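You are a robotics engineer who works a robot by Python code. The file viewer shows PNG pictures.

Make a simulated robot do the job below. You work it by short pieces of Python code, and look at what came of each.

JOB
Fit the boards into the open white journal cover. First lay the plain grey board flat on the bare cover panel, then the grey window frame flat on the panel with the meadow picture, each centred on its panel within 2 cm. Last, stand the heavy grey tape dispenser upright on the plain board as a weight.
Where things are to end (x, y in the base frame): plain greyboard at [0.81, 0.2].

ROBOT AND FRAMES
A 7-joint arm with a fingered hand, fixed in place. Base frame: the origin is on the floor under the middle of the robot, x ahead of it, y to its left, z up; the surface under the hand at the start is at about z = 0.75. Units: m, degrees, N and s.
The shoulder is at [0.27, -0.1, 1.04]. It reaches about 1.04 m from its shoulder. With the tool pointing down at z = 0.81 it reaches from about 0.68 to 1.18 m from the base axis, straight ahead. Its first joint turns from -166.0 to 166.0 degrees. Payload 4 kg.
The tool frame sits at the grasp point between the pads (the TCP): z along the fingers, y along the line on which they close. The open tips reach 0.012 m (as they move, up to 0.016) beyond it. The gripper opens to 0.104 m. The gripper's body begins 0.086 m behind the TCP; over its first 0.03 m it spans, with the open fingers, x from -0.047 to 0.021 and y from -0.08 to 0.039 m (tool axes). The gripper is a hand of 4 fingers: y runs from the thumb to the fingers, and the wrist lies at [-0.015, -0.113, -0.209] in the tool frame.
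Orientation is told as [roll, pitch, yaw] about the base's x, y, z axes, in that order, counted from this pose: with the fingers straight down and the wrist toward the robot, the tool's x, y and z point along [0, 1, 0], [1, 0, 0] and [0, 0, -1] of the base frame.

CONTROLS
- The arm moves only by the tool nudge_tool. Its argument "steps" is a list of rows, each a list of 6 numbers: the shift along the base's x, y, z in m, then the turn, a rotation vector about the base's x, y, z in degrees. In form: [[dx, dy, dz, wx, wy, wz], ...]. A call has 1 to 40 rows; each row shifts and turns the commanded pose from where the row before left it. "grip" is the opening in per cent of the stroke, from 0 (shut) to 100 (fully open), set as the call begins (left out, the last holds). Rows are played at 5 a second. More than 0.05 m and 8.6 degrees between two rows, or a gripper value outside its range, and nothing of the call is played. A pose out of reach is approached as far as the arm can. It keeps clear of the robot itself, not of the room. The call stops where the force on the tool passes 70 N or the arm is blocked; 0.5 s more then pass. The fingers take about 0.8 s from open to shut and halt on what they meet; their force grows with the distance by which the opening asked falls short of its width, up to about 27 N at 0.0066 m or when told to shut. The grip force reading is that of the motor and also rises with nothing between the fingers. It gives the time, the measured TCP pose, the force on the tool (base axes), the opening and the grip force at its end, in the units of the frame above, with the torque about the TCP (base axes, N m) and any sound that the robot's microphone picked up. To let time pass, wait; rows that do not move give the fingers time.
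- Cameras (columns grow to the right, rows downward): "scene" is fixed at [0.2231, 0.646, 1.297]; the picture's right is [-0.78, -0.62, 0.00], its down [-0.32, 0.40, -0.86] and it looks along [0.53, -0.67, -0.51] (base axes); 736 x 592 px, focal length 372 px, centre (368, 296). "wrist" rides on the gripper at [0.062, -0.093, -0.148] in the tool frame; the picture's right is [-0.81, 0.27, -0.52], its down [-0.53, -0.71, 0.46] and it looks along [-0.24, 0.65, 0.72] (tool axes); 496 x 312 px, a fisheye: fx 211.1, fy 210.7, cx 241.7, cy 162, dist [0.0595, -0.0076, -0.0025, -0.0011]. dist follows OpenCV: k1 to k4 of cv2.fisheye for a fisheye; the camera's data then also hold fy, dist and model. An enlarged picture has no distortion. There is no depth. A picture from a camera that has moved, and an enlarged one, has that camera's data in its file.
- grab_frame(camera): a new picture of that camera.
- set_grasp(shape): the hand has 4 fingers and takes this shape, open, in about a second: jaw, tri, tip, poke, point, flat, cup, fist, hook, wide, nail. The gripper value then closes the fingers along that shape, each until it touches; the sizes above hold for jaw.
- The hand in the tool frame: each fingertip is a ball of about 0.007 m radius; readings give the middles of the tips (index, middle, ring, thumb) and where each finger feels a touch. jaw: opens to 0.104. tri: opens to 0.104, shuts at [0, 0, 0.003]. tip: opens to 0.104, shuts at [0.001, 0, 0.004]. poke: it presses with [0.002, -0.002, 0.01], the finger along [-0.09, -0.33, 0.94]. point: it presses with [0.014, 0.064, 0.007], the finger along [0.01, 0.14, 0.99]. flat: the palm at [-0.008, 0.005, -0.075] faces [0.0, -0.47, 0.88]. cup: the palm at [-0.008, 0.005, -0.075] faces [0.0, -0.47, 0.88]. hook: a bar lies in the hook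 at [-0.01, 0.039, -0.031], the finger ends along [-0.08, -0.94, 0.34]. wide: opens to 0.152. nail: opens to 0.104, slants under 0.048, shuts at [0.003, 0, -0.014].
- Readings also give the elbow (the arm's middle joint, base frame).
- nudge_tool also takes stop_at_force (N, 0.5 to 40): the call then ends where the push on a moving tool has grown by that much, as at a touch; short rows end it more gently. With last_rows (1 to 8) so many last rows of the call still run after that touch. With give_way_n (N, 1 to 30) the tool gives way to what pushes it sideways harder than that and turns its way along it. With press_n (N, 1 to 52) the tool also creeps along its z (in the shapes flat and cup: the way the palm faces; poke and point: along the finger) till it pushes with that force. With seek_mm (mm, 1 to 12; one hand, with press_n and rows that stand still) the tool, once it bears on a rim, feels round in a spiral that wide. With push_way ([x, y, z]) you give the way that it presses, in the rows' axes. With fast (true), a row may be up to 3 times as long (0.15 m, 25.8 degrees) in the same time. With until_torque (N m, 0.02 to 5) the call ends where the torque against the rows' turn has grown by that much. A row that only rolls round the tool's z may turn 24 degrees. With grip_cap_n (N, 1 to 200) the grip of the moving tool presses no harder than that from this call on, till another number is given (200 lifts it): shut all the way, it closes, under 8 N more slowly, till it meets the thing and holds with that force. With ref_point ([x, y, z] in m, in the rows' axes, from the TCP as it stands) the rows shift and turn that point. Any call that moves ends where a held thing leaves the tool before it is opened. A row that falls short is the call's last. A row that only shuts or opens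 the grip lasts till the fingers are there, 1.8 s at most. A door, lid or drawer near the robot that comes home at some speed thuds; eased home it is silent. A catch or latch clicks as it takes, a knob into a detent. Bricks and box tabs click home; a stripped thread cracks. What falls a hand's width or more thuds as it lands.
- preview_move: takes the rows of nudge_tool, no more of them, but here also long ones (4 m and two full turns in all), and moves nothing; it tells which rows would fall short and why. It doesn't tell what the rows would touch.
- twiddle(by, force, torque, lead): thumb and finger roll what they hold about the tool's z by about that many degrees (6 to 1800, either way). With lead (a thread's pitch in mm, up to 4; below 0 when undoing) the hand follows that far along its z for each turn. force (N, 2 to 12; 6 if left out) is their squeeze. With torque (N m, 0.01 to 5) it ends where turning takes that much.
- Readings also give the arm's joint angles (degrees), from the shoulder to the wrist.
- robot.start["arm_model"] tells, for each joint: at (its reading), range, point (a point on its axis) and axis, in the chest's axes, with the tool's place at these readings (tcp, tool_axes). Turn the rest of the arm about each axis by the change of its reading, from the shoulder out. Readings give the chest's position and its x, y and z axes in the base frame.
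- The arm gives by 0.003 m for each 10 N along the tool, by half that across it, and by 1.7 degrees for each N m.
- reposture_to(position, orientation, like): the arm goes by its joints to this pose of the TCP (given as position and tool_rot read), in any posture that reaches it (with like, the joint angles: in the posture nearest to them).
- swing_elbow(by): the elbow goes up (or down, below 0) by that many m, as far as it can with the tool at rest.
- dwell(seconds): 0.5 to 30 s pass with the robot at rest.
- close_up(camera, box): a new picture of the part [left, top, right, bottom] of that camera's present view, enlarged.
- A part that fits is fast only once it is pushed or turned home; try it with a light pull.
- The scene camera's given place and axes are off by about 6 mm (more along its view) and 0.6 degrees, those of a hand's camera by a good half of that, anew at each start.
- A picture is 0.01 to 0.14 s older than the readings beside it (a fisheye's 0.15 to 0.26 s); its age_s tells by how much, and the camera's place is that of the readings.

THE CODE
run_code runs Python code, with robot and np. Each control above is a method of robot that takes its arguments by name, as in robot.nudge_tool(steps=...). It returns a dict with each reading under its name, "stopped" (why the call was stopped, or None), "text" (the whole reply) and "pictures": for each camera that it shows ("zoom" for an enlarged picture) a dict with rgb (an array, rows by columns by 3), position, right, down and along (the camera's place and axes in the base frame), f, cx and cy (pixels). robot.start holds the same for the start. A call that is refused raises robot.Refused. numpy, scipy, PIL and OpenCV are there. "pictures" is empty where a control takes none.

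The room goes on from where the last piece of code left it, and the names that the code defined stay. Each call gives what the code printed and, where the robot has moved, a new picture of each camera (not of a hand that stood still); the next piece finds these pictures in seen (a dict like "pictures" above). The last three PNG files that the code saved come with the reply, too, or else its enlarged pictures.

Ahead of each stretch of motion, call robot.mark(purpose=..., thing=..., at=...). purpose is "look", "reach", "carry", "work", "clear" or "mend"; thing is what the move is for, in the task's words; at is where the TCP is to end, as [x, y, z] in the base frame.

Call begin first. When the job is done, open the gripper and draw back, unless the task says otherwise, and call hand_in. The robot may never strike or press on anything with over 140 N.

Request:
begin()

```text
The code runs in /workdir/runs/start0.
t: 0.0
position: [0.6044, -0.4238, 0.9208]
tool_rot: [0.0, 0.0, 0.0]
force: [0.7, 0.0, -0.2]
ft_torque: [0.01, -0.02, -0.01]
width: 0.1034
grasp_force: 0.2
shape: jaw
fingertips: [[0.0058, 0.0582, 0.003], [-0.0108, 0.059, 0.0038], [-0.0279, 0.0584, -0.0005], [-0.0002, -0.0598, 0.0019]]
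joint angles: [57.7, 18.3, 0.8, 130.1, 74.4, 31.3, -122.9]
elbow: [0.3608, -0.2433, 1.4301]
chest position: [0.2722, -0.0008, 1.0398]
chest axes: [[1.0, -0.0002, -0.0015], [0.0002, 1.0, 0.0016], [0.0015, -0.0016, 1.0]]
at 0 s; pictures: scene, wrist
```

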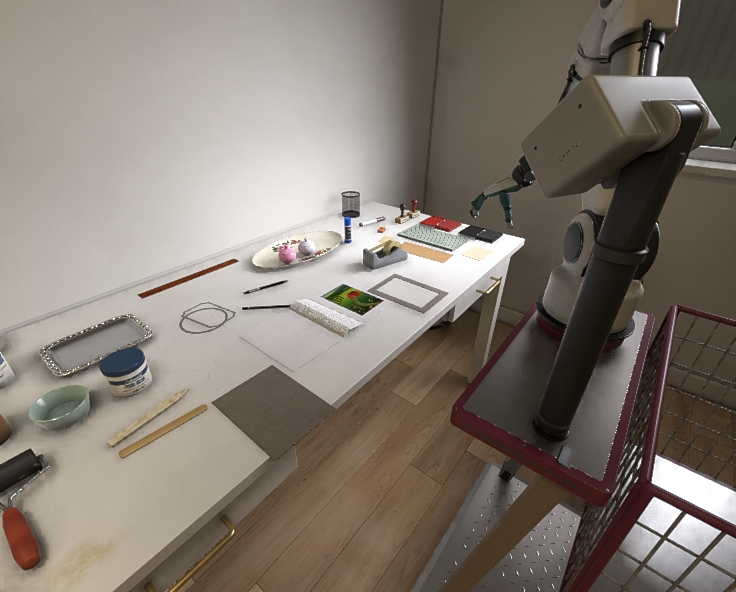

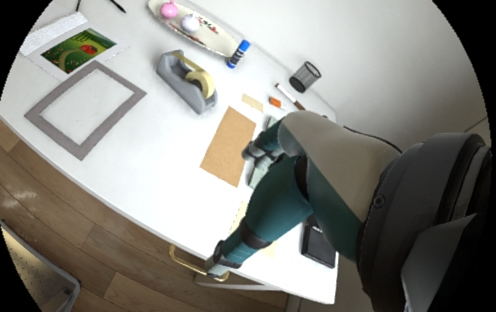

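```python
import json
from PIL import Image
print({k:v for k,v in robot.start.items() if k not in ('pictures','text')})
for k,p in robot.start['pictures'].items():
    print(k,{a:b for a,b in p.items() if a!='rgb'})
Z={}
Z['a']=robot.close_up(camera='scene',box=[195,345,355,475])
Z['b']=robot.close_up(camera='scene',box=[230,265,400,385])
Z['c']=robot.close_up(camera='scene',box=[340,220,470,325])
for k in Z:
    p=Z[k]['pictures']['zoom']; print(p['rgb'].shape,{a:b for a,b in p.items() if a!='rgb'})
```

```text
{'stopped': None, 't': 0.0, 'position': [0.6044, -0.4238, 0.9208], 'tool_rot': [0.0, 0.0, 0.0], 'force': [0.7, 0.0, -0.2], 'ft_torque': [0.01, -0.02, -0.01], 'width': 0.1034, 'grasp_force': 0.2, 'shape': 'jaw', 'fingertips': [[0.0058, 0.0582, 0.003], [-0.0108, 0.059, 0.0038], [-0.0279, 0.0584, -0.0005], [-0.0002, -0.0598, 0.0019]], 'joint angles': [57.7, 18.3, 0.8, 130.1, 74.4, 31.3, -122.9], 'elbow': [0.3608, -0.2433, 1.4301], 'chest position': [0.2722, -0.0008, 1.0398], 'chest axes': [[1.0, -0.0002, -0.0015], [0.0002, 1.0, 0.0016], [0.0015, -0.0016, 1.0]], 'arm_model': {'at': [57.68, 18.26, 0.79, 130.12, 74.45, 31.33, -122.86], 'range': [[-164.0, 164.0], [-84.0, 118.0], [-147.0, 147.0], [2.0, 147.0], [-164.0, 164.0], [-115.0, 115.0], [-172.0, 172.0]], 'point': [[-0.0013, -0.0986, -0.1428], [-0.0016, -0.0983, 0.0012], [0.0196, -0.1318, 0.1221], [0.0897, -0.2418, 0.3917], [0.1431, -0.3232, 0.3105], [0.2174, -0.4354, 0.093], [0.2596, -0.4355, 0.0372]], 'axis': [[0.0015, -0.0016, -1.0], [0.8451, 0.5346, 0.0004], [0.1661, -0.2633, 0.9503], [0.838, 0.5456, 0.0047], [0.2904, -0.4387, -0.8504], [0.6697, -0.5416, 0.5081], [0.6034, -0.0019, -0.7974]], 'slides': [False, False, False, False, False, False, False], 'tcp': [0.3313, -0.4208, -0.116], 'tool_axes': [[0.0002, 1.0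, -0.0022], [1.0, -0.0002, 0.002], [0.002, -0.0022, -1.0]]}}
scene {'position': array([0.2231, 0.646 , 1.297 ]), 'right': array([-0.7828, -0.6223,  0.    ]), 'down': array([-0.3181,  0.4001, -0.8595]), 'along': array([ 0.5349, -0.6728, -0.5111]), 'f': 371.7, 'cx': 368.0, 'cy': 296.0, 'age_s': 0.078}
wrist {'position': array([ 0.5111, -0.3615,  1.0678]), 'right': array([ 0.2762, -0.8111,  0.5156]), 'down': array([-0.7142, -0.5321, -0.4545]), 'along': array([ 0.643 , -0.2427, -0.7263]), 'f': 211.1, 'cx': 241.7, 'cy': 162.0, 'fy': 210.7, 'dist': array([ 0.0595, -0.0076, -0.0025, -0.0011]), 'model': 'fisheye', 'age_s': 0.194}
(592, 736, 3) {'position': array([0.2231, 0.646 , 1.297 ]), 'right': array([-0.7828, -0.6223,  0.    ]), 'down': array([-0.3181,  0.4001, -0.8595]), 'along': array([ 0.5349, -0.6728, -0.5111]), 'f': 1692.7, 'cx': 791.5, 'cy': -223.1, 'age_s': 0.078}
(592, 736, 3) {'position': array([0.2231, 0.646 , 1.297 ]), 'right': array([-0.7828, -0.6223,  0.    ]), 'down': array([-0.3181,  0.4001, -0.8595]), 'along': array([ 0.5349, -0.6728, -0.5111]), 'f': 1609.3, 'cx': 597.5, 'cy': 170.4, 'age_s': 0.078}
(592, 736, 3) {'position': array([0.2231, 0.646 , 1.297 ]), 'right': array([-0.7828, -0.6223,  0.    ]), 'down': array([-0.3181,  0.4001, -0.8595]), 'along': array([ 0.5349, -0.6728, -0.5111]), 'f': 2095.7, 'cx': 159.4, 'cy': 428.5, 'age_s': 0.078}
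at 0 s; pictures: 002_zoom.png, 003_zoom.png, 004_zoom.png
```

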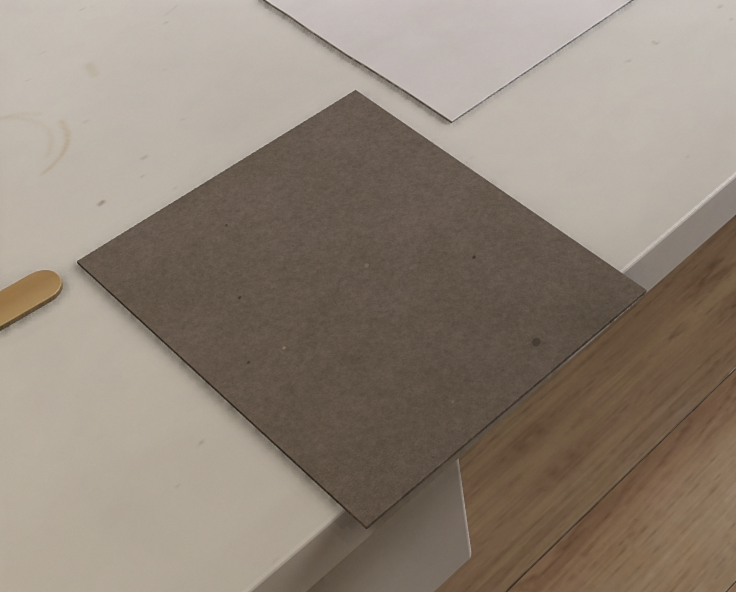

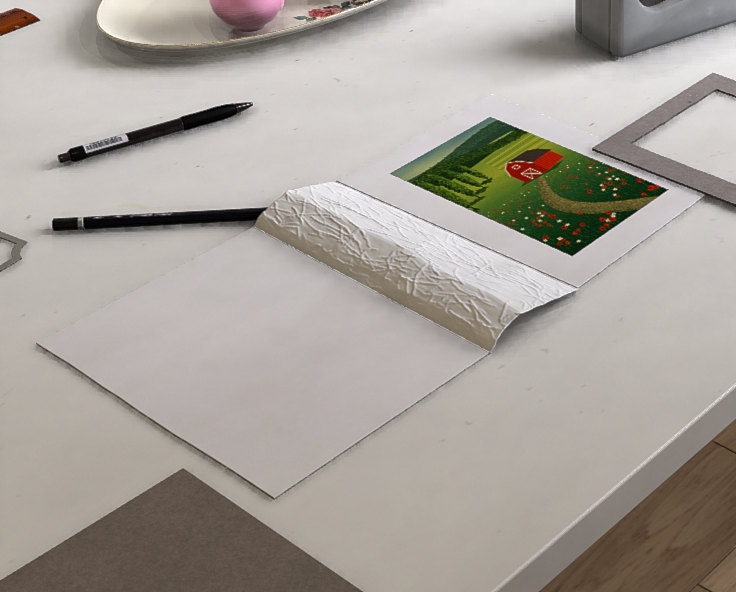

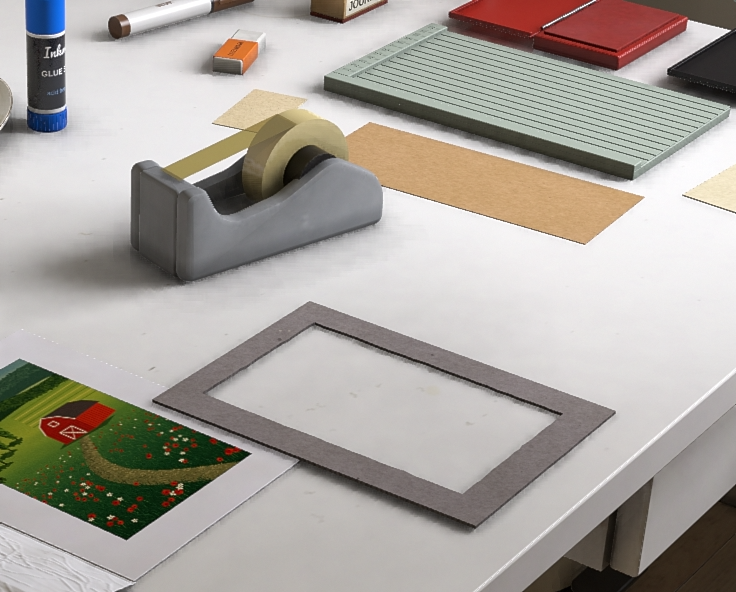

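```python
import cv2
np.set_printoptions(precision=4,suppress=True,linewidth=160)
def ray(p,u,v):
    if p.get('model')=='fisheye':
        K=np.array([[p['f'],0,p['cx']],[0,p['fy'],p['cy']],[0,0,1]])
        x=(u-p['cx'])/p['f'];y=(v-p['cy'])/p['fy']; td=np.hypot(x,y); th=td; k=p['dist']
        for i in range(20):
            g=th*(1+k[0]*th**2+k[1]*th**4+k[2]*th**6+k[3]*th**8)-td
            dg=1+3*k[0]*th**2+5*k[1]*th**4+7*k[2]*th**6+9*k[3]*th**8
            th-=g/dg
        s=np.sin(th)/max(td,1e-9)
        d=p['right']*x*s+p['down']*y*s+p['along']*np.cos(th)
    else:
        d=p['right']*(u-p['cx'])/p['f']+p['down']*(v-p['cy'])/p['f']+p['along']
    return d/np.linalg.norm(d)
def bp(p,u,v,z=0.75):
    d=ray(p,u,v); return p['position']+d*(z-p['position'][2])/d[2]
def proj(p,X):
    X=np.asarray(X,float); r=X-p['position']; x=r@p['right'];y=r@p['down'];z=r@p['along']
    if p.get('model')=='fisheye':
        rr=np.hypot(x,y); th=np.arctan2(rr,z);k=p['dist']
        td=th*(1+k[0]*th**2+k[1]*th**4+k[2]*th**6+k[3]*th**8)
        return np.stack([p['cx']+p['f']*td*x/rr,p['cy']+p['fy']*td*y/rr],-1)
    return np.stack([p['cx']+p['f']*x/z,p['cy']+p['f']*y/z],-1)
def tri(obs):
    A=np.zeros((3,3));b=np.zeros(3)
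    for p,u,v in obs:
        d=ray(p,u,v);M=np.eye(3)-np.outer(d,d);A+=M;b+=M@p['position']
    X=np.linalg.solve(A,b)
    return X,[float(np.linalg.norm(np.cross(X-p['position'],ray(p,u,v)))) for p,u,v in obs]
za,zb,zc=[Z[k]['pictures']['zoom'] for k in 'abc']
def quad(name,p,pts,z=0.752):
    Q=np.array([bp(p,u,v,z) for u,v in pts]);print(name);print(Q)
    print(' centre',Q.mean(0),'sides',[round(float(np.linalg.norm(Q[i]-Q[(i+1)%len(Q)])),4) for i in range(len(Q))],'ang',[round(float(np.degrees(np.arctan2(*(Q[(i+1)%len(Q)]-Q[i])[[1,0]]))),1) for i in range(len(Q))])
    return Q
B=quad('board',za,[(78,262),(356,91),(646,290),(367,526)])
P1=quad('bare',zb,[(37,344),(256,226),(490,351),(275,498)])
P2=quad('meadow',zb,[(338,181),(491,94),(705,196),(579,287)])
PIC=quad('pic',zb,[(391,173),(490,117),(668,190),(573,256)])
F=quad('frame',zc,[(152,401),(309,301),(615,411),(475,526)],0.753)
Fi=quad('frame in',zc,[(204,393),(315,323),(563,413),(462,493)],0.753)
print('edge',bp(za,343,510),bp(za,250,590),bp(za,622,271),bp(za,735,174),bp(zb,495,590),bp(zb,735,380),bp(zc,475,590),bp(zc,735,366))
print('disp',bp(zc,133,250),bp(zc,185,281),bp(zc,381,222))
Z['w1']=robot.close_up(camera='wrist',box=[10,20,170,170])
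Z['w2']=robot.close_up(camera='wrist',box=[140,35,240,125])
Z['d']=robot.close_up(camera='scene',box=[355,228,417,278])
```

```text
board
[[0.7798 0.4331 0.752 ]
 [0.7735 0.2897 0.752 ]
 [0.5803 0.2942 0.752 ]
 [0.5841 0.4383 0.752 ]]
 centre [0.6794 0.3638 0.752 ] sides [0.1436, 0.1933, 0.1441, 0.1958] ang [-92.5, 178.6, 88.5, -1.5]
bare
[[0.921  0.2733 0.752 ]
 [0.9185 0.115  0.752 ]
 [0.7178 0.12   0.752 ]
 [0.7212 0.2753 0.752 ]]
 centre [0.8196 0.1959 0.752 ] sides [0.1584, 0.2007, 0.1553, 0.1998] ang [-90.9, 178.6, 88.8, -0.6]
meadow
[[ 0.9181  0.045   0.752 ]
 [ 0.9205 -0.108   0.752 ]
 [ 0.7191 -0.0893  0.752 ]
 [ 0.7182  0.0408  0.752 ]]
 centre [ 0.819  -0.0278  0.752 ] sides [0.153, 0.2023, 0.1301, 0.2] ang [-89.1, 174.7, 90.4, 1.2]
pic
[[ 0.8982  0.0161  0.752 ]
 [ 0.8982 -0.0819  0.752 ]
 [ 0.7421 -0.0804  0.752 ]
 [ 0.7418  0.0176  0.752 ]]
 centre [ 0.8201 -0.0321  0.752 ] sides [0.098, 0.156, 0.098, 0.1565] ang [-90.0, 179.5, 90.2, -0.5]
frame
[[ 0.8128 -0.0896  0.753 ]
 [ 0.814  -0.2333  0.753 ]
 [ 0.6197 -0.23    0.753 ]
 [ 0.6201 -0.0923  0.753 ]]
 centre [ 0.7167 -0.1613  0.753 ] sides [0.1437, 0.1943, 0.1377, 0.1927] ang [-89.5, 179.0, 89.8, 0.8]
frame in
[[ 0.7968 -0.113   0.753 ]
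 [ 0.7961 -0.2135  0.753 ]
 [ 0.6397 -0.2115  0.753 ]
 [ 0.6401 -0.1133  0.753 ]]
 centre [ 0.7182 -0.1628  0.753 ] sides [0.1004, 0.1565, 0.0981, 0.1567] ang [-90.4, 179.3, 89.7, 0.1]
edge [0.5975 0.4388 0.75  ] [0.5976 0.4793 0.75  ] [0.5967 0.2916 0.75  ] [0.5964 0.2176 0.75  ] [0.5965 0.2525 0.75  ] [0.5976 0.0544 0.75  ] [ 0.595 -0.051  0.75 ] [ 0.5942 -0.3181  0.75  ]
disp [ 0.9374 -0.2272  0.75  ] [ 0.888  -0.2141  0.75  ] [ 0.8433 -0.3521  0.75  ]
at 0 s; pictures: 005_zoom.png, 006_zoom.png, 007_zoom.png
```

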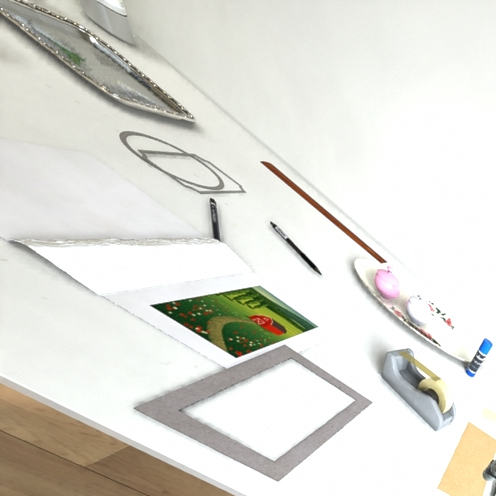

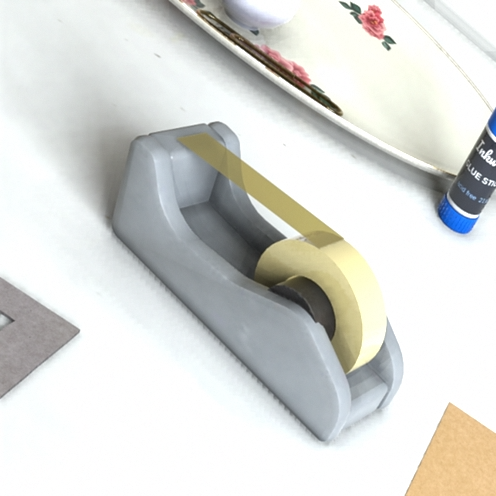

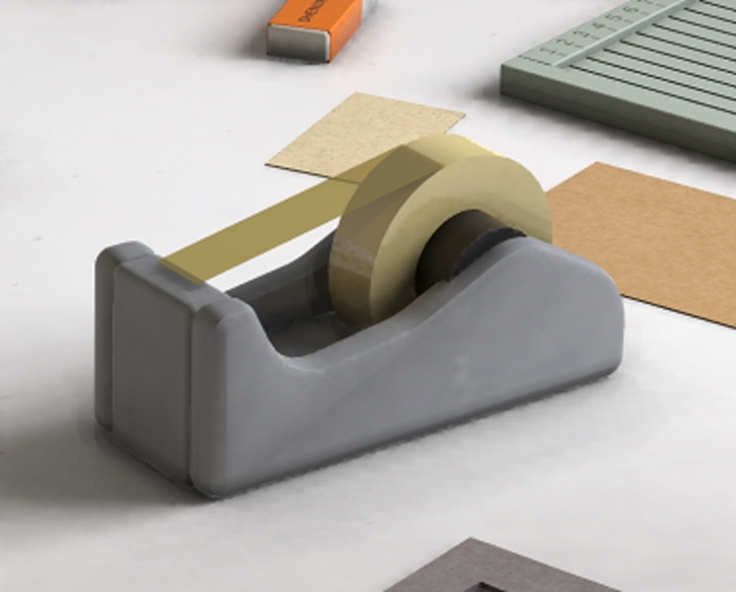

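```python
Z['h']=robot.close_up(camera='scene',box=[455,150,560,235])
Z['e']=robot.close_up(camera='scene',box=[220,385,360,500])
Z['r']=robot.close_up(camera='scene',box=[430,200,736,520])
print(robot.start['text'])
```

```text
t: 0.0
position: [0.6044, -0.4238, 0.9208]
tool_rot: [0.0, 0.0, 0.0]
force: [0.7, 0.0, -0.2]
ft_torque: [0.01, -0.02, -0.01]
width: 0.1034
grasp_force: 0.2
shape: jaw
fingertips: [[0.0058, 0.0582, 0.003], [-0.0108, 0.059, 0.0038], [-0.0279, 0.0584, -0.0005], [-0.0002, -0.0598, 0.0019]]
joint angles: [57.7, 18.3, 0.8, 130.1, 74.4, 31.3, -122.9]
elbow: [0.3608, -0.2433, 1.4301]
chest position: [0.2722, -0.0008, 1.0398]
chest axes: [[1.0, -0.0002, -0.0015], [0.0002, 1.0, 0.0016], [0.0015, -0.0016, 1.0]]
at 0 s; pictures: 008_zoom.png, 009_zoom.png, 010_zoom.png
```

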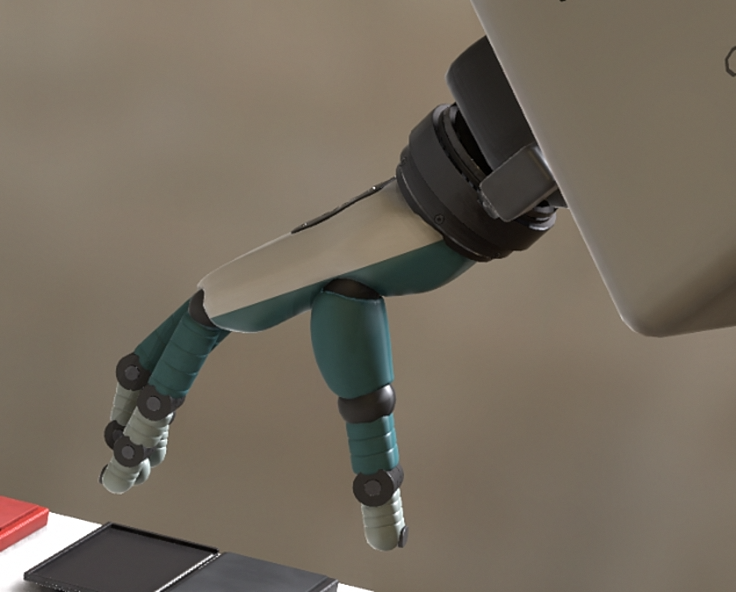

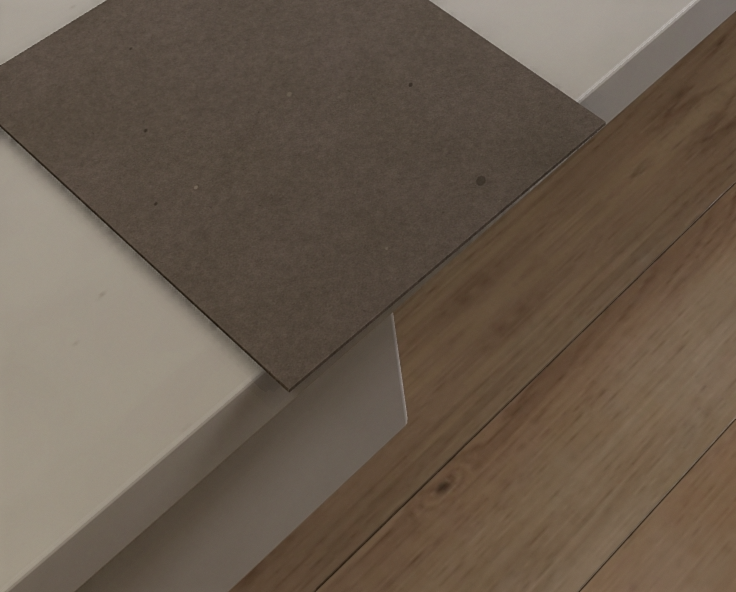

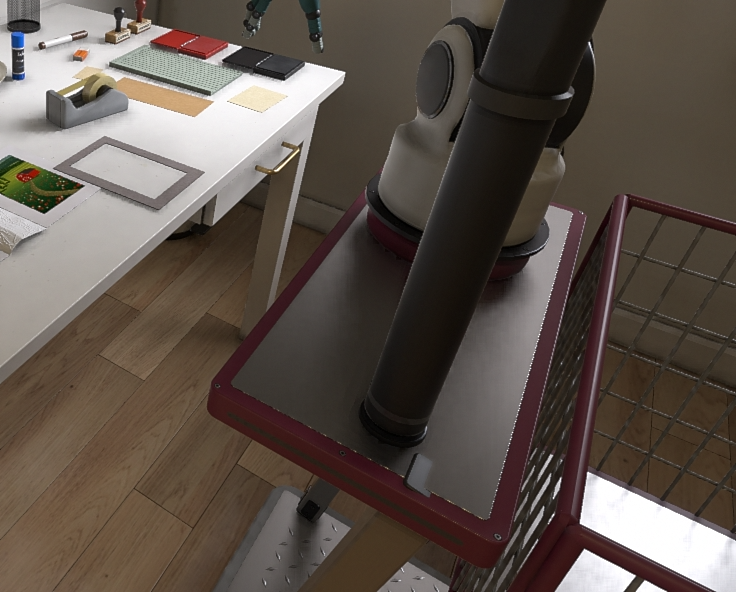

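```python
from scipy.spatial.transform import Rotation as Rot, Slerp
R0=np.array([[0,1,0],[1,0,0],[0,0,-1]],float).T
def Rof(rpy): return Rot.from_euler('xyz',rpy,degrees=True).as_matrix()@R0
def rpyof(R): return Rot.from_matrix(R@R0.T).as_euler('xyz',degrees=True)
st=robot.start
def tips(r): return np.array(r['position'])+np.array(r['fingertips'])@Rof(r['tool_rot']).T
zh=Z['h']['pictures']['zoom']
print(proj(zh,tips(st)), zh['f'])
print(proj(st['pictures']['wrist'],tips(st)))
w1=Z['w1']['pictures']['zoom'];w2=Z['w2']['pictures']['zoom'];zd=Z['d']['pictures']['zoom']
print({a:b for a,b in w1.items() if a!='rgb'})
for n,a,b in [('f1',(152,401),(284,345)),('f2',(309,301),(372,402)),('f3',(615,411),(279,481)),('f4',(475,526),(134,408))]:
    print(n,tri([(zc,*a),(w1,*b)]))
for n,a,b in [('p1',(391,173),(261,286)),('p2',(490,117),(317,325)),('p3',(668,190),(236,357)),('p4',(573,256),(151,306))]:
    print(n,tri([(zb,*a),(w1,*b)]))
# hand joints in the tool frame (x known roughly)
def on_tool_x(p,u,v,r,x):
    R=Rof(r['tool_rot']);o=(p['position']-np.array(r['position']))@R;d=ray(p,u,v)@R
    return o+d*(x-o[0])/d[0]
for n,uv,x in [('idx tip',(118,478),.006),('idx dip',(129,452),.014),('idx pip',(154,403),.015),('idx mcp',(205,305),.015),('th tip',(385,530),0),('th ip',(373,488),.01),('th mcp',(367,402),0.0),('th cmc',(350,290),0.0)]:
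    print(n,on_tool_x(zh,*uv,st,x))
Z['w3']=robot.close_up(camera='wrist',box=[180,110,330,290])
```

```text
[[115.734  474.9838]
 [129.9857 466.7124]
 [149.0052 447.9756]
 [384.5523 526.7706]] 2588.8
[[251.5987 152.4727]
 [263.7602 160.7523]
 [278.3332 167.7683]
 [218.9226 266.0428]]
{'position': array([ 0.5111, -0.3615,  1.0678]), 'right': array([ 0.2762, -0.8111,  0.5156]), 'down': array([-0.7142, -0.5321, -0.4545]), 'along': array([ 0.643 , -0.2427, -0.7263]), 'f': 225.0, 'cx': 482.5, 'cy': 482.5, 'age_s': 0.194}
f1 (array([ 0.805 , -0.0831,  0.7554]), [0.0035738616130666346, 0.0035738616130667747])
f2 (array([ 0.808 , -0.2277,  0.7544]), [0.0030708445556775566, 0.003070844555677769])
f3 (array([ 0.6182, -0.23  ,  0.7526]), [0.0015550186051632813, 0.0015550186051631644])
f4 (array([ 0.6163, -0.0892,  0.7546]), [0.0022183149550012394, 0.0022183149550012936])
p1 (array([0.8883, 0.0231, 0.7552]), [0.0036790484883688595, 0.003679048488368769])
p2 (array([ 0.8872, -0.0723,  0.7568]), [0.003154874717898604, 0.0031548747178986344])
p3 (array([ 0.7368, -0.0755,  0.7545]), [0.0021640530133131947, 0.0021640530133134354])
p4 (array([0.736 , 0.0217, 0.7539]), [0.0029064328805562204, 0.0029064328805561714])
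idx tip [0.006  0.0569 0.004 ]
idx dip [ 0.014   0.0504 -0.0113]
idx pip [ 0.015   0.0421 -0.0349]
idx mcp [ 0.015   0.0266 -0.0796]
th tip [ 0.     -0.0603  0.0031]
th ip [ 0.01   -0.055  -0.0167]
th mcp [ 0.     -0.0426 -0.0482]
th cmc [ 0.     -0.0271 -0.0917]
at 0 s; pictures: 011_zoom.png
```

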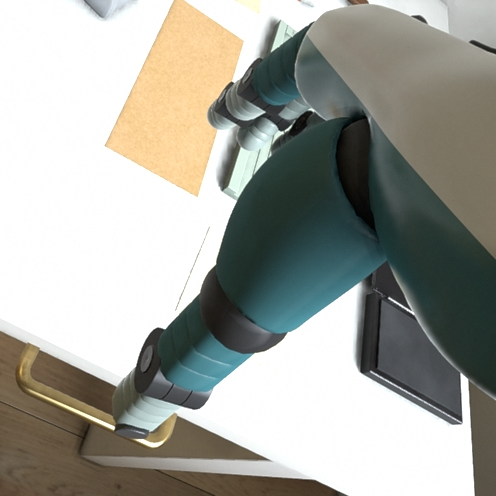

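```python
am=st['arm_model'];CP=np.array(st['chest position']);CA=np.array(st['chest axes']).T
q0=np.array(am['at']);AX=np.array(am['axis']);AX/=np.linalg.norm(AX,axis=1)[:,None];PT=np.array(am['point']);RG=np.array(am['range'])
def fk(q,all=False):
    R=np.eye(3);t=np.zeros(3);pts=[]
    for i in range(7):
        pts.append(CP+CA@(R@PT[i]+t))
        Ri=Rot.from_rotvec(AX[i]*np.radians(q[i]-q0[i])).as_matrix();ti=PT[i]-Ri@PT[i]
        t=R@ti+t;R=R@Ri
    p=CP+CA@(R@np.array(am['tcp'])+t);Rt=CA@R@np.array(am['tool_axes']).T
    return (p,Rt,np.array(pts)) if all else (p,Rt)
def ik(p,R,q,n=60,w=None):
    q=np.array(q,float)
    for it in range(n):
        pp,RR=fk(q);e=np.r_[p-pp,0.3*Rot.from_matrix(R@RR.T).as_rotvec()]
        if np.linalg.norm(e)<2e-4:break
        J=np.zeros((6,7))
        for i in range(7):
            d=q.copy();d[i]+=0.1;p2,R2=fk(d);J[:,i]=np.r_[p2-pp,0.3*Rot.from_matrix(R2@RR.T).as_rotvec()]/np.radians(0.1)
        dq=J.T@np.linalg.solve(J@J.T+1e-4*np.eye(6),e)
        q=np.clip(q+np.degrees(dq*min(1,0.3/np.abs(dq).max())),RG[:,0],RG[:,1])
    return q,np.linalg.norm(e)
print(fk(q0,True))
def RB(pitch,yaw=0):
    return Rot.from_euler('yz',[pitch,yaw],degrees=True).as_matrix()@np.array([[0,-1,0],[0,0,-1],[1,0,0]],float).T
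def rows_from(poses):
    out=[]
    for (p0,Ra),(p1,Rb) in zip(poses[:-1],poses[1:]):
        out.append(list(map(float,np.r_[p1-p0,np.degrees(Rot.from_matrix(Rb@Ra.T).as_rotvec())])))
    return out
pS=np.array(st['position'])
pG=np.array([0.54,0.365,0.752])
for sgn in (1,-1):
    poses=[]
    for s in np.linspace(0,1,31):
        p=pS+(pG-pS)*s+np.array([0.06,0,0.12])*np.sin(np.pi*s)
        R=Rot.from_rotvec(sgn*np.pi*s*np.array([1,0,-1])/np.sqrt(2)).as_matrix()@R0
        poses.append((p,R))
    q=q0.copy()
    for i,(p,R) in enumerate(poses):
        q,e=ik(p,R,q)
        if i%5==0: print(sgn,i,q.round(0),round(e,4))
    print(robot.preview_move(steps=rows_from(poses))['text'])
```

```text
(array([ 0.6032, -0.4215,  0.9226]), array([[ 0.0004,  1.    ,  0.0005],
       [ 1.    , -0.0004, -0.0006],
       [-0.0006,  0.0005, -1.    ]]), array([[ 0.2707, -0.0992,  0.8968],
       [ 0.2706, -0.0991,  1.0408],
       [ 0.292 , -0.1328,  1.1617],
       [ 0.3624, -0.2432,  1.431 ],
       [ 0.4157, -0.3245,  1.3496],
       [ 0.4897, -0.4364,  1.1318],
       [ 0.5318, -0.4364,  1.0759]]))
1 0 [  58.   19.    1.  130.   74.   31. -123.] 0.0
1 5 [ 50.   9.   4. 141.  81.  29. -91.] 0.0
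1 10 [ 43.   1.  12. 147. 104.  26. -71.] 0.0618
1 15 [ 33.  -6.  32. 147. 156.  27. -67.] 0.2098
1 20 [ 66. -50. 104. 147. 164.  39.  15.] 0.1892
1 25 [ 54. -71. 118. 142. 164.  17.  79.] 0.0002
1 30 [ 57. -76. 130. 112. 164. -12. 117.] 0.0001
would fall short: row 8, 9, 10, 11, 12, 13, 14, 15, 16, 17, 18, 19, 20, 21, 22, 23, 24, 25, 26, 27, 28, 29, 30 (row 8: joint 4 at its end (1 is at the shoulder); short by 0.008 m and 2.0 degrees; another posture of the arm reaches the last pose)
fingertips at the last pose, as now bent (base frame): [[0.542, 0.36, 0.694], [0.543, 0.377, 0.693], [0.539, 0.394, 0.693], [0.541, 0.366, 0.811]]
-1 0 [  58.   19.    1.  130.   74.   31. -123.] 0.0
-1 5 [  48.    3.   12.  145.  100.   17. -160.] 0.0001
-1 10 [  88.  -26.   74.  147.  115.   25. -172.] 0.0773
-1 15 [  70.  -48.   84.  147.  120.   23. -171.] 0.0767
-1 20 [  60.  -60.  102.  146.  119.   13. -170.] 0.0
-1 25 [  61.  -61.  125.  132.  108.   -7. -172.] 0.0002
-1 30 [  75.  -62.  147.  113.  102.  -32. -172.] 0.1462
would fall short: row 6, 7, 8, 9, 10, 11, 12, 13, 14, 15, 16, 17, 18, 19, 20, 21, 22, 23, 24, 25, 26, 27, 28, 29, 30 (row 6: joint 4 at its end (1 is at the shoulder); short by 0.01 m and 2.0 degrees; another posture of the arm reaches the last pose)
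fingertips at the last pose, as now bent (base frame): [[0.542, 0.36, 0.694], [0.543, 0.377, 0.693], [0.539, 0.394, 0.693], [0.541, 0.366, 0.811]]
at 0 s; pictures: scene, wrist
```

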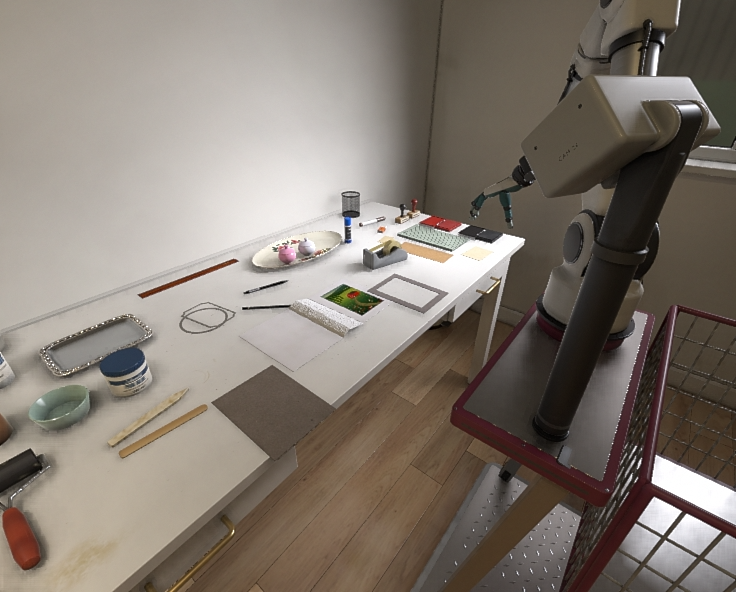

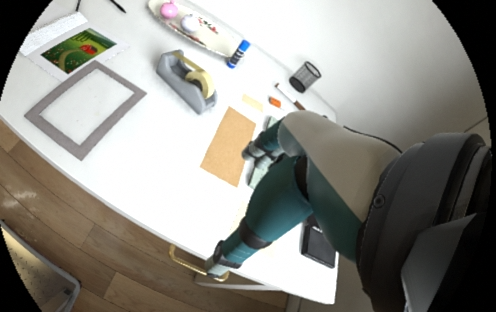

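```python
sc=st['pictures']['scene']
for z in (0.74,0.78,0.82):
    print(z,'pole',bp(sc,551,428,z),'cart corners',bp(sc,452,412,z),bp(sc,606,492,z),bp(sc,535,305,z),bp(sc,655,314,z),'armbase',bp(sc,586,325,z))
print(proj(sc,fk(q0,True)[2]))
def sols(p,R,n=40,seed=0):
    rng=np.random.default_rng(seed);out=[]
    for k in range(n):
        q=np.array([rng.uniform(-100,20),rng.uniform(10,70),rng.uniform(-60,60),rng.uniform(60,130),rng.uniform(-160,160),rng.uniform(-90,90),rng.uniform(-170,170)])
        q,e=ik(p,R,q,80)
        if e<1e-3: out.append(q)
    return out
for q in sorted(sols(pG,RB(0),24),key=lambda q:q[0]): print(q.round(0),fk(q,True)[2][3],fk(q,True)[2][5])
```

```text
0.74 pole [0.248  0.0748 0.74  ] cart corners [0.408  0.1539 0.74  ] [0.1457 0.1491 0.74  ] [ 0.4069 -0.3412  0.74  ] [ 0.1375 -0.4967  0.74  ] armbase [ 0.2722 -0.3237  0.74  ]
0.78 pole [0.2462 0.1159 0.78  ] cart corners [0.3947 0.1892 0.78  ] [0.1512 0.1848 0.78  ] [ 0.3937 -0.2703  0.78  ] [ 0.1437 -0.4146  0.78  ] armbase [ 0.2687 -0.2541  0.78  ]
0.82 pole [0.2444 0.1569 0.82  ] cart corners [0.3815 0.2246 0.82  ] [0.1568 0.2205 0.82  ] [ 0.3805 -0.1994  0.82  ] [ 0.1498 -0.3326  0.82  ] armbase [ 0.2652 -0.1844  0.82  ]
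[[584.7668 311.5834]
 [609.0695 243.4042]
 [622.148  167.8621]
 [641.2686 -20.9145]
 [599.0315  43.7785]
 [548.9031 149.7545]
 [527.5459 169.9627]]
[-134.   96.  -69.  112.   69.   27. -136.] [0.0044 0.2276 0.9805] [0.3308 0.3801 0.8655]
[-133.   94.  -67.  112.   64.   24. -133.] [0.0087 0.234  0.9994] [0.3308 0.3801 0.8655]
[-110.   65.  -33.  112.  -67.   26.  -20.] [0.1568 0.2841 1.1873] [0.3308 0.38   0.8655]
[-109.   65.  -32.  112.  112.  -26.  160.] [0.1602 0.2844 1.1892] [0.3308 0.3801 0.8655]
[-99.  61. -20. 112. -79.  36. -14.] [0.2207 0.2862 1.2149] [0.3308 0.38   0.8655]
[-88.  59.  -7. 112. -87.  47. -12.] [0.2855 0.283  1.2282] [0.3308 0.38   0.8655]
[-74.  59.  11. 112. -95.  61. -12.] [0.3703 0.2714 1.2255] [0.3308 0.38   0.8655]
[-66.  61.  21. 112. -99.  69. -13.] [0.4169 0.2613 1.2141] [0.3308 0.38   0.8655]
[-62.  63.  26. 112.  79. -73. 166.] [0.4419 0.2547 1.2046] [0.3308 0.3801 0.8655]
[ -61.   63.   27.  112. -101.   74.  -14.] [0.4469 0.2533 1.2023] [0.3308 0.38   0.8655]
[-60.  63.  27. 112.  78. -75. 166.] [0.4496 0.2524 1.2011] [0.3308 0.3801 0.8655]
[-56.  65.  33. 112.  76. -80. 164.] [0.4775 0.2435 1.1862] [0.3308 0.3801 0.8655]
[ -36.   86.   60.  112.   57. -108.  152.] [0.5918 0.1802 1.0525] [0.3308 0.38   0.8655]
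[ -33.   92.   66.  112. -130.  115.  -33.] [0.6053 0.1621 1.0074] [0.3308 0.38   0.8655]
[ -33.   93.   67.  112. -130.  115.  -33.] [0.6058 0.1611 1.0049] [0.3308 0.38   0.8655]
[ -33.   93.   67.  112.   50. -115.  147.] [0.6058 0.161  1.0048] [0.3308 0.3801 0.8655]
[ -33.   93.   67.  112.   50. -115.  147.] [0.6058 0.161  1.0048] [0.3308 0.3801 0.8655]
[ -33.   93.   67.  112.   50. -115.  147.] [0.6058 0.161  1.0048] [0.3308 0.3801 0.8655]
at 0 s; pictures: none, as the robot has not moved
```

```python
def resample(poses,dmax=0.04,amax=7.5,ease=True):
    P=np.array([p for p,_ in poses]);Rs=Rot.from_matrix(np.array([R for _,R in poses]))
    d=np.linalg.norm(np.diff(P,axis=0),axis=1)/dmax;a=np.degrees((Rs[1:]*Rs[:-1].inv()).magnitude())/amax
    c=np.r_[0,np.cumsum(np.maximum(np.maximum(d,a),1e-6))];L=c[-1]
    if ease:
        n=int(np.ceil(L))+2;w=np.ones(n)
        w[0]=w[-1]=0.35
        if n>=4: w[1]=w[-2]=0.75
    else: w=np.ones(max(1,int(np.ceil(L))))
    s=np.r_[0,np.cumsum(w)]/w.sum()*L;s[-1]=L;s=np.clip(s,0,L)
    sl=Slerp(c,Rs)
    return [(np.array([np.interp(x,c,P[:,k]) for k in range(3)]),sl(x).as_matrix()) for x in s]
pG=np.array([0.535,0.365,0.765]);RG_=RB(4)
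qG,e=ik(pG,RG_,[-66,61,21,112,-99,69,-13]);print(qG,e)
poses=[]
for s in np.linspace(0,1,21):
    q=q0+(qG-q0)*s;p,R,pts=fk(q,True);poses.append((p,R))
    print(round(s,2),p,'z',R[:,2].round(2),'y',R[:,1].round(2),'wrist',pts[5].round(2),'elbow',pts[3].round(2))
```

```text
[-63.6784  57.8733  22.8882 113.8004 -96.7069  66.1671 -16.0739] 6.161397409637268e-06
0.0 [ 0.6032 -0.4215  0.9226] z [ 0. -0. -1.] y [ 1. -0.  0.] wrist [ 0.49 -0.44  1.13] elbow [ 0.36 -0.24  1.43]
0.05 [ 0.6287 -0.3671  0.907 ] z [-0.06  0.04 -1.  ] y [ 0.98  0.19 -0.06] wrist [ 0.53 -0.41  1.12] elbow [ 0.39 -0.24  1.42]
0.1 [ 0.6433 -0.3135  0.8923] z [-0.15  0.06 -0.99] y [ 0.92  0.37 -0.11] wrist [ 0.58 -0.38  1.11] elbow [ 0.41 -0.24  1.42]
0.15 [ 0.6483 -0.263   0.8787] z [-0.24  0.05 -0.97] y [ 0.82  0.54 -0.18] wrist [ 0.61 -0.35  1.1 ] elbow [ 0.43 -0.23  1.41]
0.2 [ 0.6458 -0.2178  0.8663] z [-0.33  0.01 -0.94] y [ 0.69  0.68 -0.24] wrist [ 0.65 -0.31  1.09] elbow [ 0.46 -0.22  1.4 ]
0.25 [ 0.6382 -0.1788  0.8552] z [-0.41 -0.07 -0.91] y [ 0.54  0.79 -0.3 ] wrist [ 0.67 -0.26  1.08] elbow [ 0.48 -0.2   1.4 ]
0.3 [ 0.6281 -0.1465  0.8453] z [-0.46 -0.18 -0.87] y [ 0.36  0.86 -0.37] wrist [ 0.7  -0.21  1.06] elbow [ 0.5  -0.18  1.39]
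0.35 [ 0.6178 -0.1204  0.8367] z [-0.48 -0.31 -0.82] y [ 0.17  0.88 -0.43] wrist [ 0.71 -0.16  1.05] elbow [ 0.52 -0.16  1.38]
0.4 [ 0.6095 -0.0992  0.8292] z [-0.46 -0.44 -0.77] y [-0.01  0.87 -0.5 ] wrist [ 0.72 -0.11  1.04] elbow [ 0.54 -0.14  1.37]
0.45 [ 0.6046 -0.081   0.8226] z [-0.41 -0.58 -0.71] y [-0.18  0.81 -0.56] wrist [ 0.72 -0.05  1.03] elbow [ 0.55 -0.11  1.36]
0.5 [ 0.604  -0.0638  0.8168] z [-0.31 -0.7  -0.64] y [-0.33  0.71 -0.62] wrist [0.72 0.   1.02] elbow [ 0.56 -0.08  1.35]
0.55 [ 0.6076 -0.045   0.8114] z [-0.17 -0.8  -0.58] y [-0.44  0.59 -0.68] wrist [0.71 0.06 1.  ] elbow [ 0.57 -0.04  1.34]
0.6 [ 0.6145 -0.0226  0.8064] z [-0.01 -0.86 -0.51] y [-0.51  0.44 -0.73] wrist [0.69 0.11 0.99] elbow [ 0.57 -0.01  1.33]
0.65 [0.6232 0.0054 0.8015] z [ 0.17 -0.88 -0.45] y [-0.54  0.3  -0.78] wrist [0.66 0.16 0.98] elbow [0.57 0.03 1.32]
0.7 [0.6315 0.0401 0.7966] z [ 0.35 -0.85 -0.39] y [-0.53  0.16 -0.83] wrist [0.63 0.21 0.97] elbow [0.56 0.06 1.31]
0.75 [0.6368 0.0821 0.7916] z [ 0.53 -0.78 -0.32] y [-0.48  0.04 -0.88] wrist [0.59 0.25 0.95] elbow [0.55 0.1  1.3 ]
0.8 [0.6366 0.1311 0.7865] z [ 0.69 -0.68 -0.27] y [-0.4  -0.05 -0.91] wrist [0.55 0.29 0.94] elbow [0.53 0.13 1.28]
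0.85 [0.6283 0.1861 0.7811] z [ 0.82 -0.54 -0.21] y [-0.31 -0.1  -0.95] wrist [0.5  0.32 0.93] elbow [0.51 0.16 1.27]
0.9 [0.6096 0.2451 0.7757] z [ 0.92 -0.37 -0.16] y [-0.21 -0.1  -0.97] wrist [0.45 0.35 0.92] elbow [0.49 0.2  1.26]
0.95 [0.5788 0.3057 0.7703] z [ 0.98 -0.19 -0.11] y [-0.13 -0.07 -0.99] wrist [0.39 0.37 0.9 ] elbow [0.46 0.22 1.25]
1.0 [0.535 0.365 0.765] z [ 1.    0.   -0.07] y [-0.07  0.   -1.  ] wrist [0.33 0.38 0.89] elbow [0.42 0.25 1.24]
at 0 s; pictures: none, as the robot has not moved
```

```python
from scipy.interpolate import CubicSpline, PchipInterpolator
S=np.linspace(0,1,41)
key=PchipInterpolator([0,.25,.5,.75,.9,1],np.array([pS,[0.635,-0.22,0.915],[0.61,-0.04,0.895],[0.585,0.15,0.86],[0.555,0.29,0.81],pG]))
Ra=fk(q0)[1];Rb=fk(qG)[1]
poses=[(key(s),fk(q0+(qG-q0)*s)[1]) for s in S]
poses[0]=(pS,R0);poses[-1]=(pG,RG_)
path1=resample(poses,0.04,7.5);rows1=rows_from(path1);print(len(rows1))
q=q0.copy()
HP=np.array([[x,y,z] for x in(-0.047,0.024) for y,z in [(0.045,0.012),(-0.045,0.012),(0.045,-0.09),(-0.08,-0.12)]])
for i,(p,R) in enumerate(path1):
    q,e=ik(p,R,q);H=p+HP@R.T;m=H[:,0]>0.56
    if i%2==0 or i==len(path1)-1:print(i,p,q.round(0),round(e,4),'lowest over desk',H[m,2].min().round(3) if m.any() else None)
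print(robot.preview_move(steps=rows1)['text'])
```

```text
33
0 [ 0.6044 -0.4238  0.9208] [  58.   19.    1.  130.   74.   31. -123.] 0.0 lowest over desk 0.909
2 [ 0.6119 -0.3943  0.9206] [  55.   19.    1.  129.   66.   34. -117.] 0.0 lowest over desk 0.905
4 [ 0.6231 -0.3417  0.9197] [  49.   19.    1.  127.   52.   40. -109.] 0.0 lowest over desk 0.898
6 [ 0.6308 -0.2903  0.918 ] [  42.   20.    2.  125.   40.   45. -102.] 0.0 lowest over desk 0.889
8 [ 0.6346 -0.2401  0.9159] [ 34.  22.   4. 123.  30.  49. -96.] 0.0 lowest over desk 0.881
10 [ 0.6338 -0.1915  0.9132] [ 25.  23.   5. 121.  21.  52. -91.] 0.0 lowest over desk 0.872
12 [ 0.6283 -0.145   0.9089] [ 16.  25.   7. 120.  13.  55. -85.] 0.0 lowest over desk 0.862
14 [ 0.6201 -0.0992  0.9032] [  7.  27.   9. 120.   4.  57. -80.] 0.0 lowest over desk 0.851
16 [ 0.6119 -0.0526  0.8967] [ -4.  29.  10. 120.  -4.  59. -73.] 0.0 lowest over desk 0.841
18 [ 0.6055 -0.0047  0.8899] [-15.  31.  12. 119. -12.  60. -67.] 0.0 lowest over desk 0.831
20 [0.5997 0.0432 0.8822] [-25.  34.  13. 118. -20.  62. -61.] 0.0 lowest over desk 0.822
22 [0.5935 0.0925 0.8728] [-36.  37.  13. 116. -28.  63. -55.] 0.0 lowest over desk 0.812
24 [0.5858 0.1447 0.8612] [-46.  40.  13. 115. -37.  63. -50.] 0.0 lowest over desk 0.801
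26 [0.5747 0.2038 0.8441] [-56.  43.  12. 114. -47.  62. -44.] 0.0 lowest over desk 0.786
28 [0.5609 0.2652 0.8209] [-65.  47.  11. 112. -58.  60. -37.] 0.0 lowest over desk 0.765
30 [0.548  0.3177 0.7956] [-72.  51.   8. 112. -71.  56. -29.] 0.0 lowest over desk 0.744
32 [0.5372 0.3575 0.7703] [-78.  54.   5. 114. -86.  52. -18.] 0.0 lowest over desk None
33 [0.535 0.365 0.765] [-79.  55.   4. 114. -89.  52. -15.] 0.0 lowest over desk None
every row is in reach
fingertips at the last pose, as now bent (base frame): [[0.533, 0.36, 0.707], [0.534, 0.377, 0.706], [0.53, 0.394, 0.707], [0.54, 0.366, 0.824]]
at 0 s; pictures: scene, wrist
```

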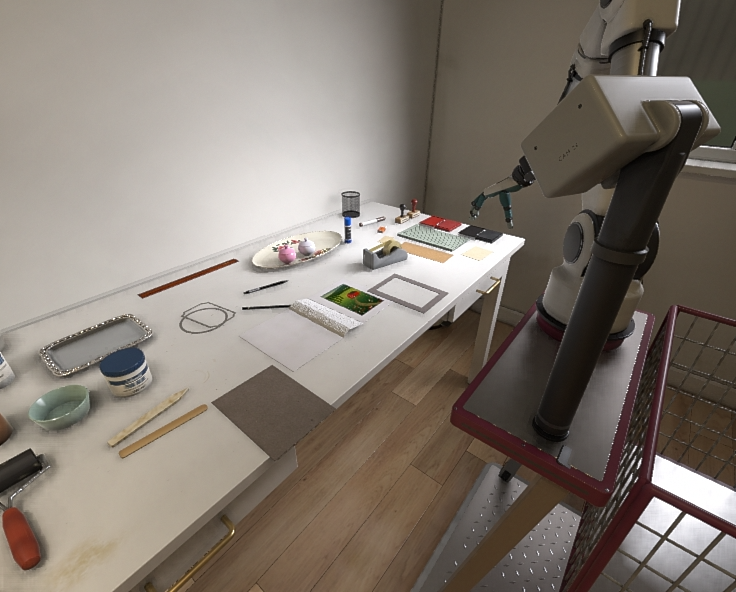

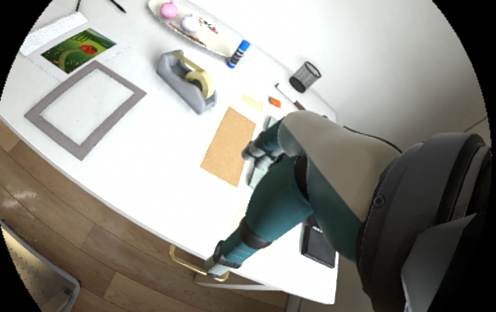

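```python
pG=np.array([0.548,0.367,0.760]);RG_=RB(2)
key=PchipInterpolator([0,.25,.5,.75,.9,1],np.array([pS,[0.635,-0.22,0.915],[0.61,-0.04,0.895],[0.58,0.16,0.865],[0.552,0.305,0.82],pG]))
qG,e=ik(pG,RG_,qG)
poses=[(key(s),fk(q0+(qG-q0)*s)[1]) for s in S];poses[0]=(pS,R0);poses[-1]=(pG,RG_)
path1=resample(poses,0.04,7.5);rows1=rows_from(path1)
HP=np.array([[x,y,z] for x in(-0.04,0.018) for y,z in [(0.033,0.014),(-0.033,0.014),(0.04,-0.04),(0.04,-0.09),(-0.08,-0.12)]])
def dbox(X,lo,hi): return np.linalg.norm(np.maximum(0,np.maximum(np.array(lo)-X,X-np.array(hi))),axis=-1)
ok=True
for i,(p,R) in enumerate(path1):
    H=p+HP@R.T;dd=dbox(H,[0.578,-1,0],[1.3,1,0.757]).min()
    cam=p+R@np.array([0.062,-0.093,-0.148]);wr=p+R@np.array([-0.015,-0.113,-0.209])
    dc=dbox(np.array([cam,wr]),[0.15,-0.3,0],[0.375,0.26,0.865])
    if i>24: print(i,p,round(dd,3),dc)
    ok&=dd>0.012 and dc[0]>0.04 and dc[1]>0.08
pv=robot.preview_move(steps=rows1)['text'];print(pv,ok,len(rows1))
LOG=[]
def show(r):
    print({k:r.get(k) for k in ('stopped','t','position','tool_rot','force','ft_torque','width','grasp_force','fingertips','joint angles','elbow')})
    for k in r:
        if k not in st and k not in('text','pictures'): print(k,r[k])
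cmd=[pS.copy(),R0.copy()]
def play(path,**kw):
    rows=rows_from(path)
    r=robot.nudge_tool(steps=rows,**kw);LOG.append(r);show(r)
    if r['stopped'] is None: cmd[0]=path[-1][0].copy();cmd[1]=path[-1][1].copy()
    else: cmd[0]=np.array(r['position']);cmd[1]=Rof(r['tool_rot'])
    return r
if ok and pv.startswith('every row'):
    robot.mark(purpose='reach',thing='plain grey board',at=pG.tolist())
    r=play(path1,grip=30)
```

```text
25 [0.5751 0.1858 0.8594] 0.056 [0.1747 0.2161]
26 [0.568  0.2186 0.8513] 0.049 [0.1511 0.2003]
27 [0.5609 0.2515 0.8417] 0.04 [0.1307 0.1897]
28 [0.5551 0.2822 0.8306] 0.031 [0.1133 0.182 ]
29 [0.5518 0.3079 0.8181] 0.021 [0.0969 0.1729]
30 [0.55   0.3296 0.8024] 0.011 [0.0793 0.1599]
31 [0.5486 0.3489 0.7833] 0.013 [0.0625 0.1432]
32 [0.5481 0.3614 0.7675] 0.016 [0.0545 0.1293]
33 [0.548 0.367 0.76 ] 0.017 [0.0532 0.1229]
every row is in reach
fingertips at the last pose, as now bent (base frame): [[0.547, 0.362, 0.703], [0.548, 0.379, 0.701], [0.544, 0.396, 0.702], [0.551, 0.368, 0.819]] False 33
at 0 s; pictures: scene, wrist
```

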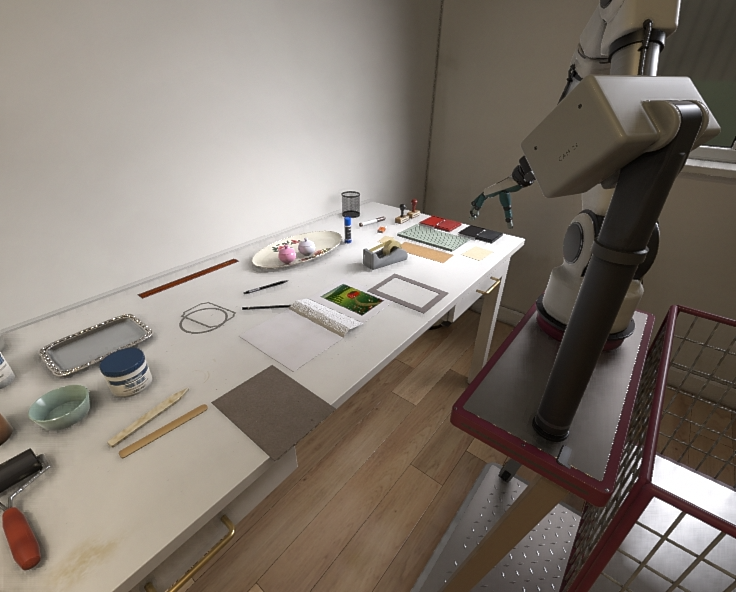

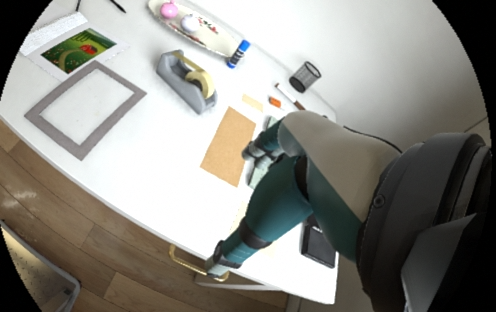

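```python
pG=np.array([0.541,0.367,0.760]);RG_=RB(2)
key=PchipInterpolator([0,.25,.5,.75,.9,1],np.array([pS,[0.635,-0.22,0.915],[0.61,-0.04,0.895],[0.575,0.16,0.87],[0.541,0.305,0.825],pG]))
qG,e=ik(pG,RG_,qG)
poses=[(key(s),fk(q0+(qG-q0)*s)[1]) for s in S];poses[0]=(pS,R0);poses[-1]=(pG,RG_)
path1=resample(poses,0.04,7.5);rows1=rows_from(path1)
ok=True
for i,(p,R) in enumerate(path1):
    H=p+HP@R.T;dd=dbox(H,[0.578,-1,0],[1.3,1,0.757]).min()
    cam=p+R@np.array([0.062,-0.093,-0.148]);wr=p+R@np.array([-0.015,-0.113,-0.209])
    dc=dbox(np.array([cam,wr]),[0.15,-0.3,0],[0.375,0.26,0.865])
    if i>28: print(i,p,round(dd,3),dc)
    ok&=dd>0.018 and dc[0]>0.04 and dc[1]>0.08
pv=robot.preview_move(steps=rows1)['text'];print(pv,ok,len(rows1))
if ok and pv.startswith('every row'):
    robot.mark(purpose='reach',thing='plain grey board',at=pG.tolist())
    r=play(path1,grip=30)
```

```text
29 [0.5428 0.2857 0.8344] 0.038 [0.1116 0.1828]
30 [0.541  0.31   0.8215] 0.029 [0.0958 0.1741]
31 [0.541  0.3309 0.805 ] 0.021 [0.0779 0.1606]
32 [0.541  0.3495 0.7848] 0.021 [0.0602 0.1433]
33 [0.541  0.3616 0.768 ] 0.023 [0.0513 0.1292]
34 [0.541 0.367 0.76 ] 0.024 [0.0498 0.1229]
every row is in reach
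fingertips at the last pose, as now bent (base frame): [[0.541, 0.362, 0.703], [0.542, 0.379, 0.702], [0.538, 0.396, 0.702], [0.544, 0.368, 0.82]] True 34
{'stopped': None, 't': 8.4, 'position': [0.5406, 0.3675, 0.7599], 'tool_rot': [1.7, 87.5, -178.3], 'force': [0.6, -0.1, -0.6], 'ft_torque': [-0.01, 0.01, 0.03], 'width': 0.0307, 'grasp_force': 0.1, 'fingertips': [[0.0063, 0.023, 0.0046], [-0.0111, 0.0223, 0.0041], [-0.0274, 0.0229, 0.0001], [0.0005, -0.0227, 0.0033]], 'joint angles': [-63.8, 59.1, 22.6, 112.7, -97.7, 67.8, -15.9], 'elbow': [0.4261, 0.2504, 1.2228]}
joints allow a turn about the tool's z of [10.0, -110.0]
at 8 s; pictures: scene, wrist
```

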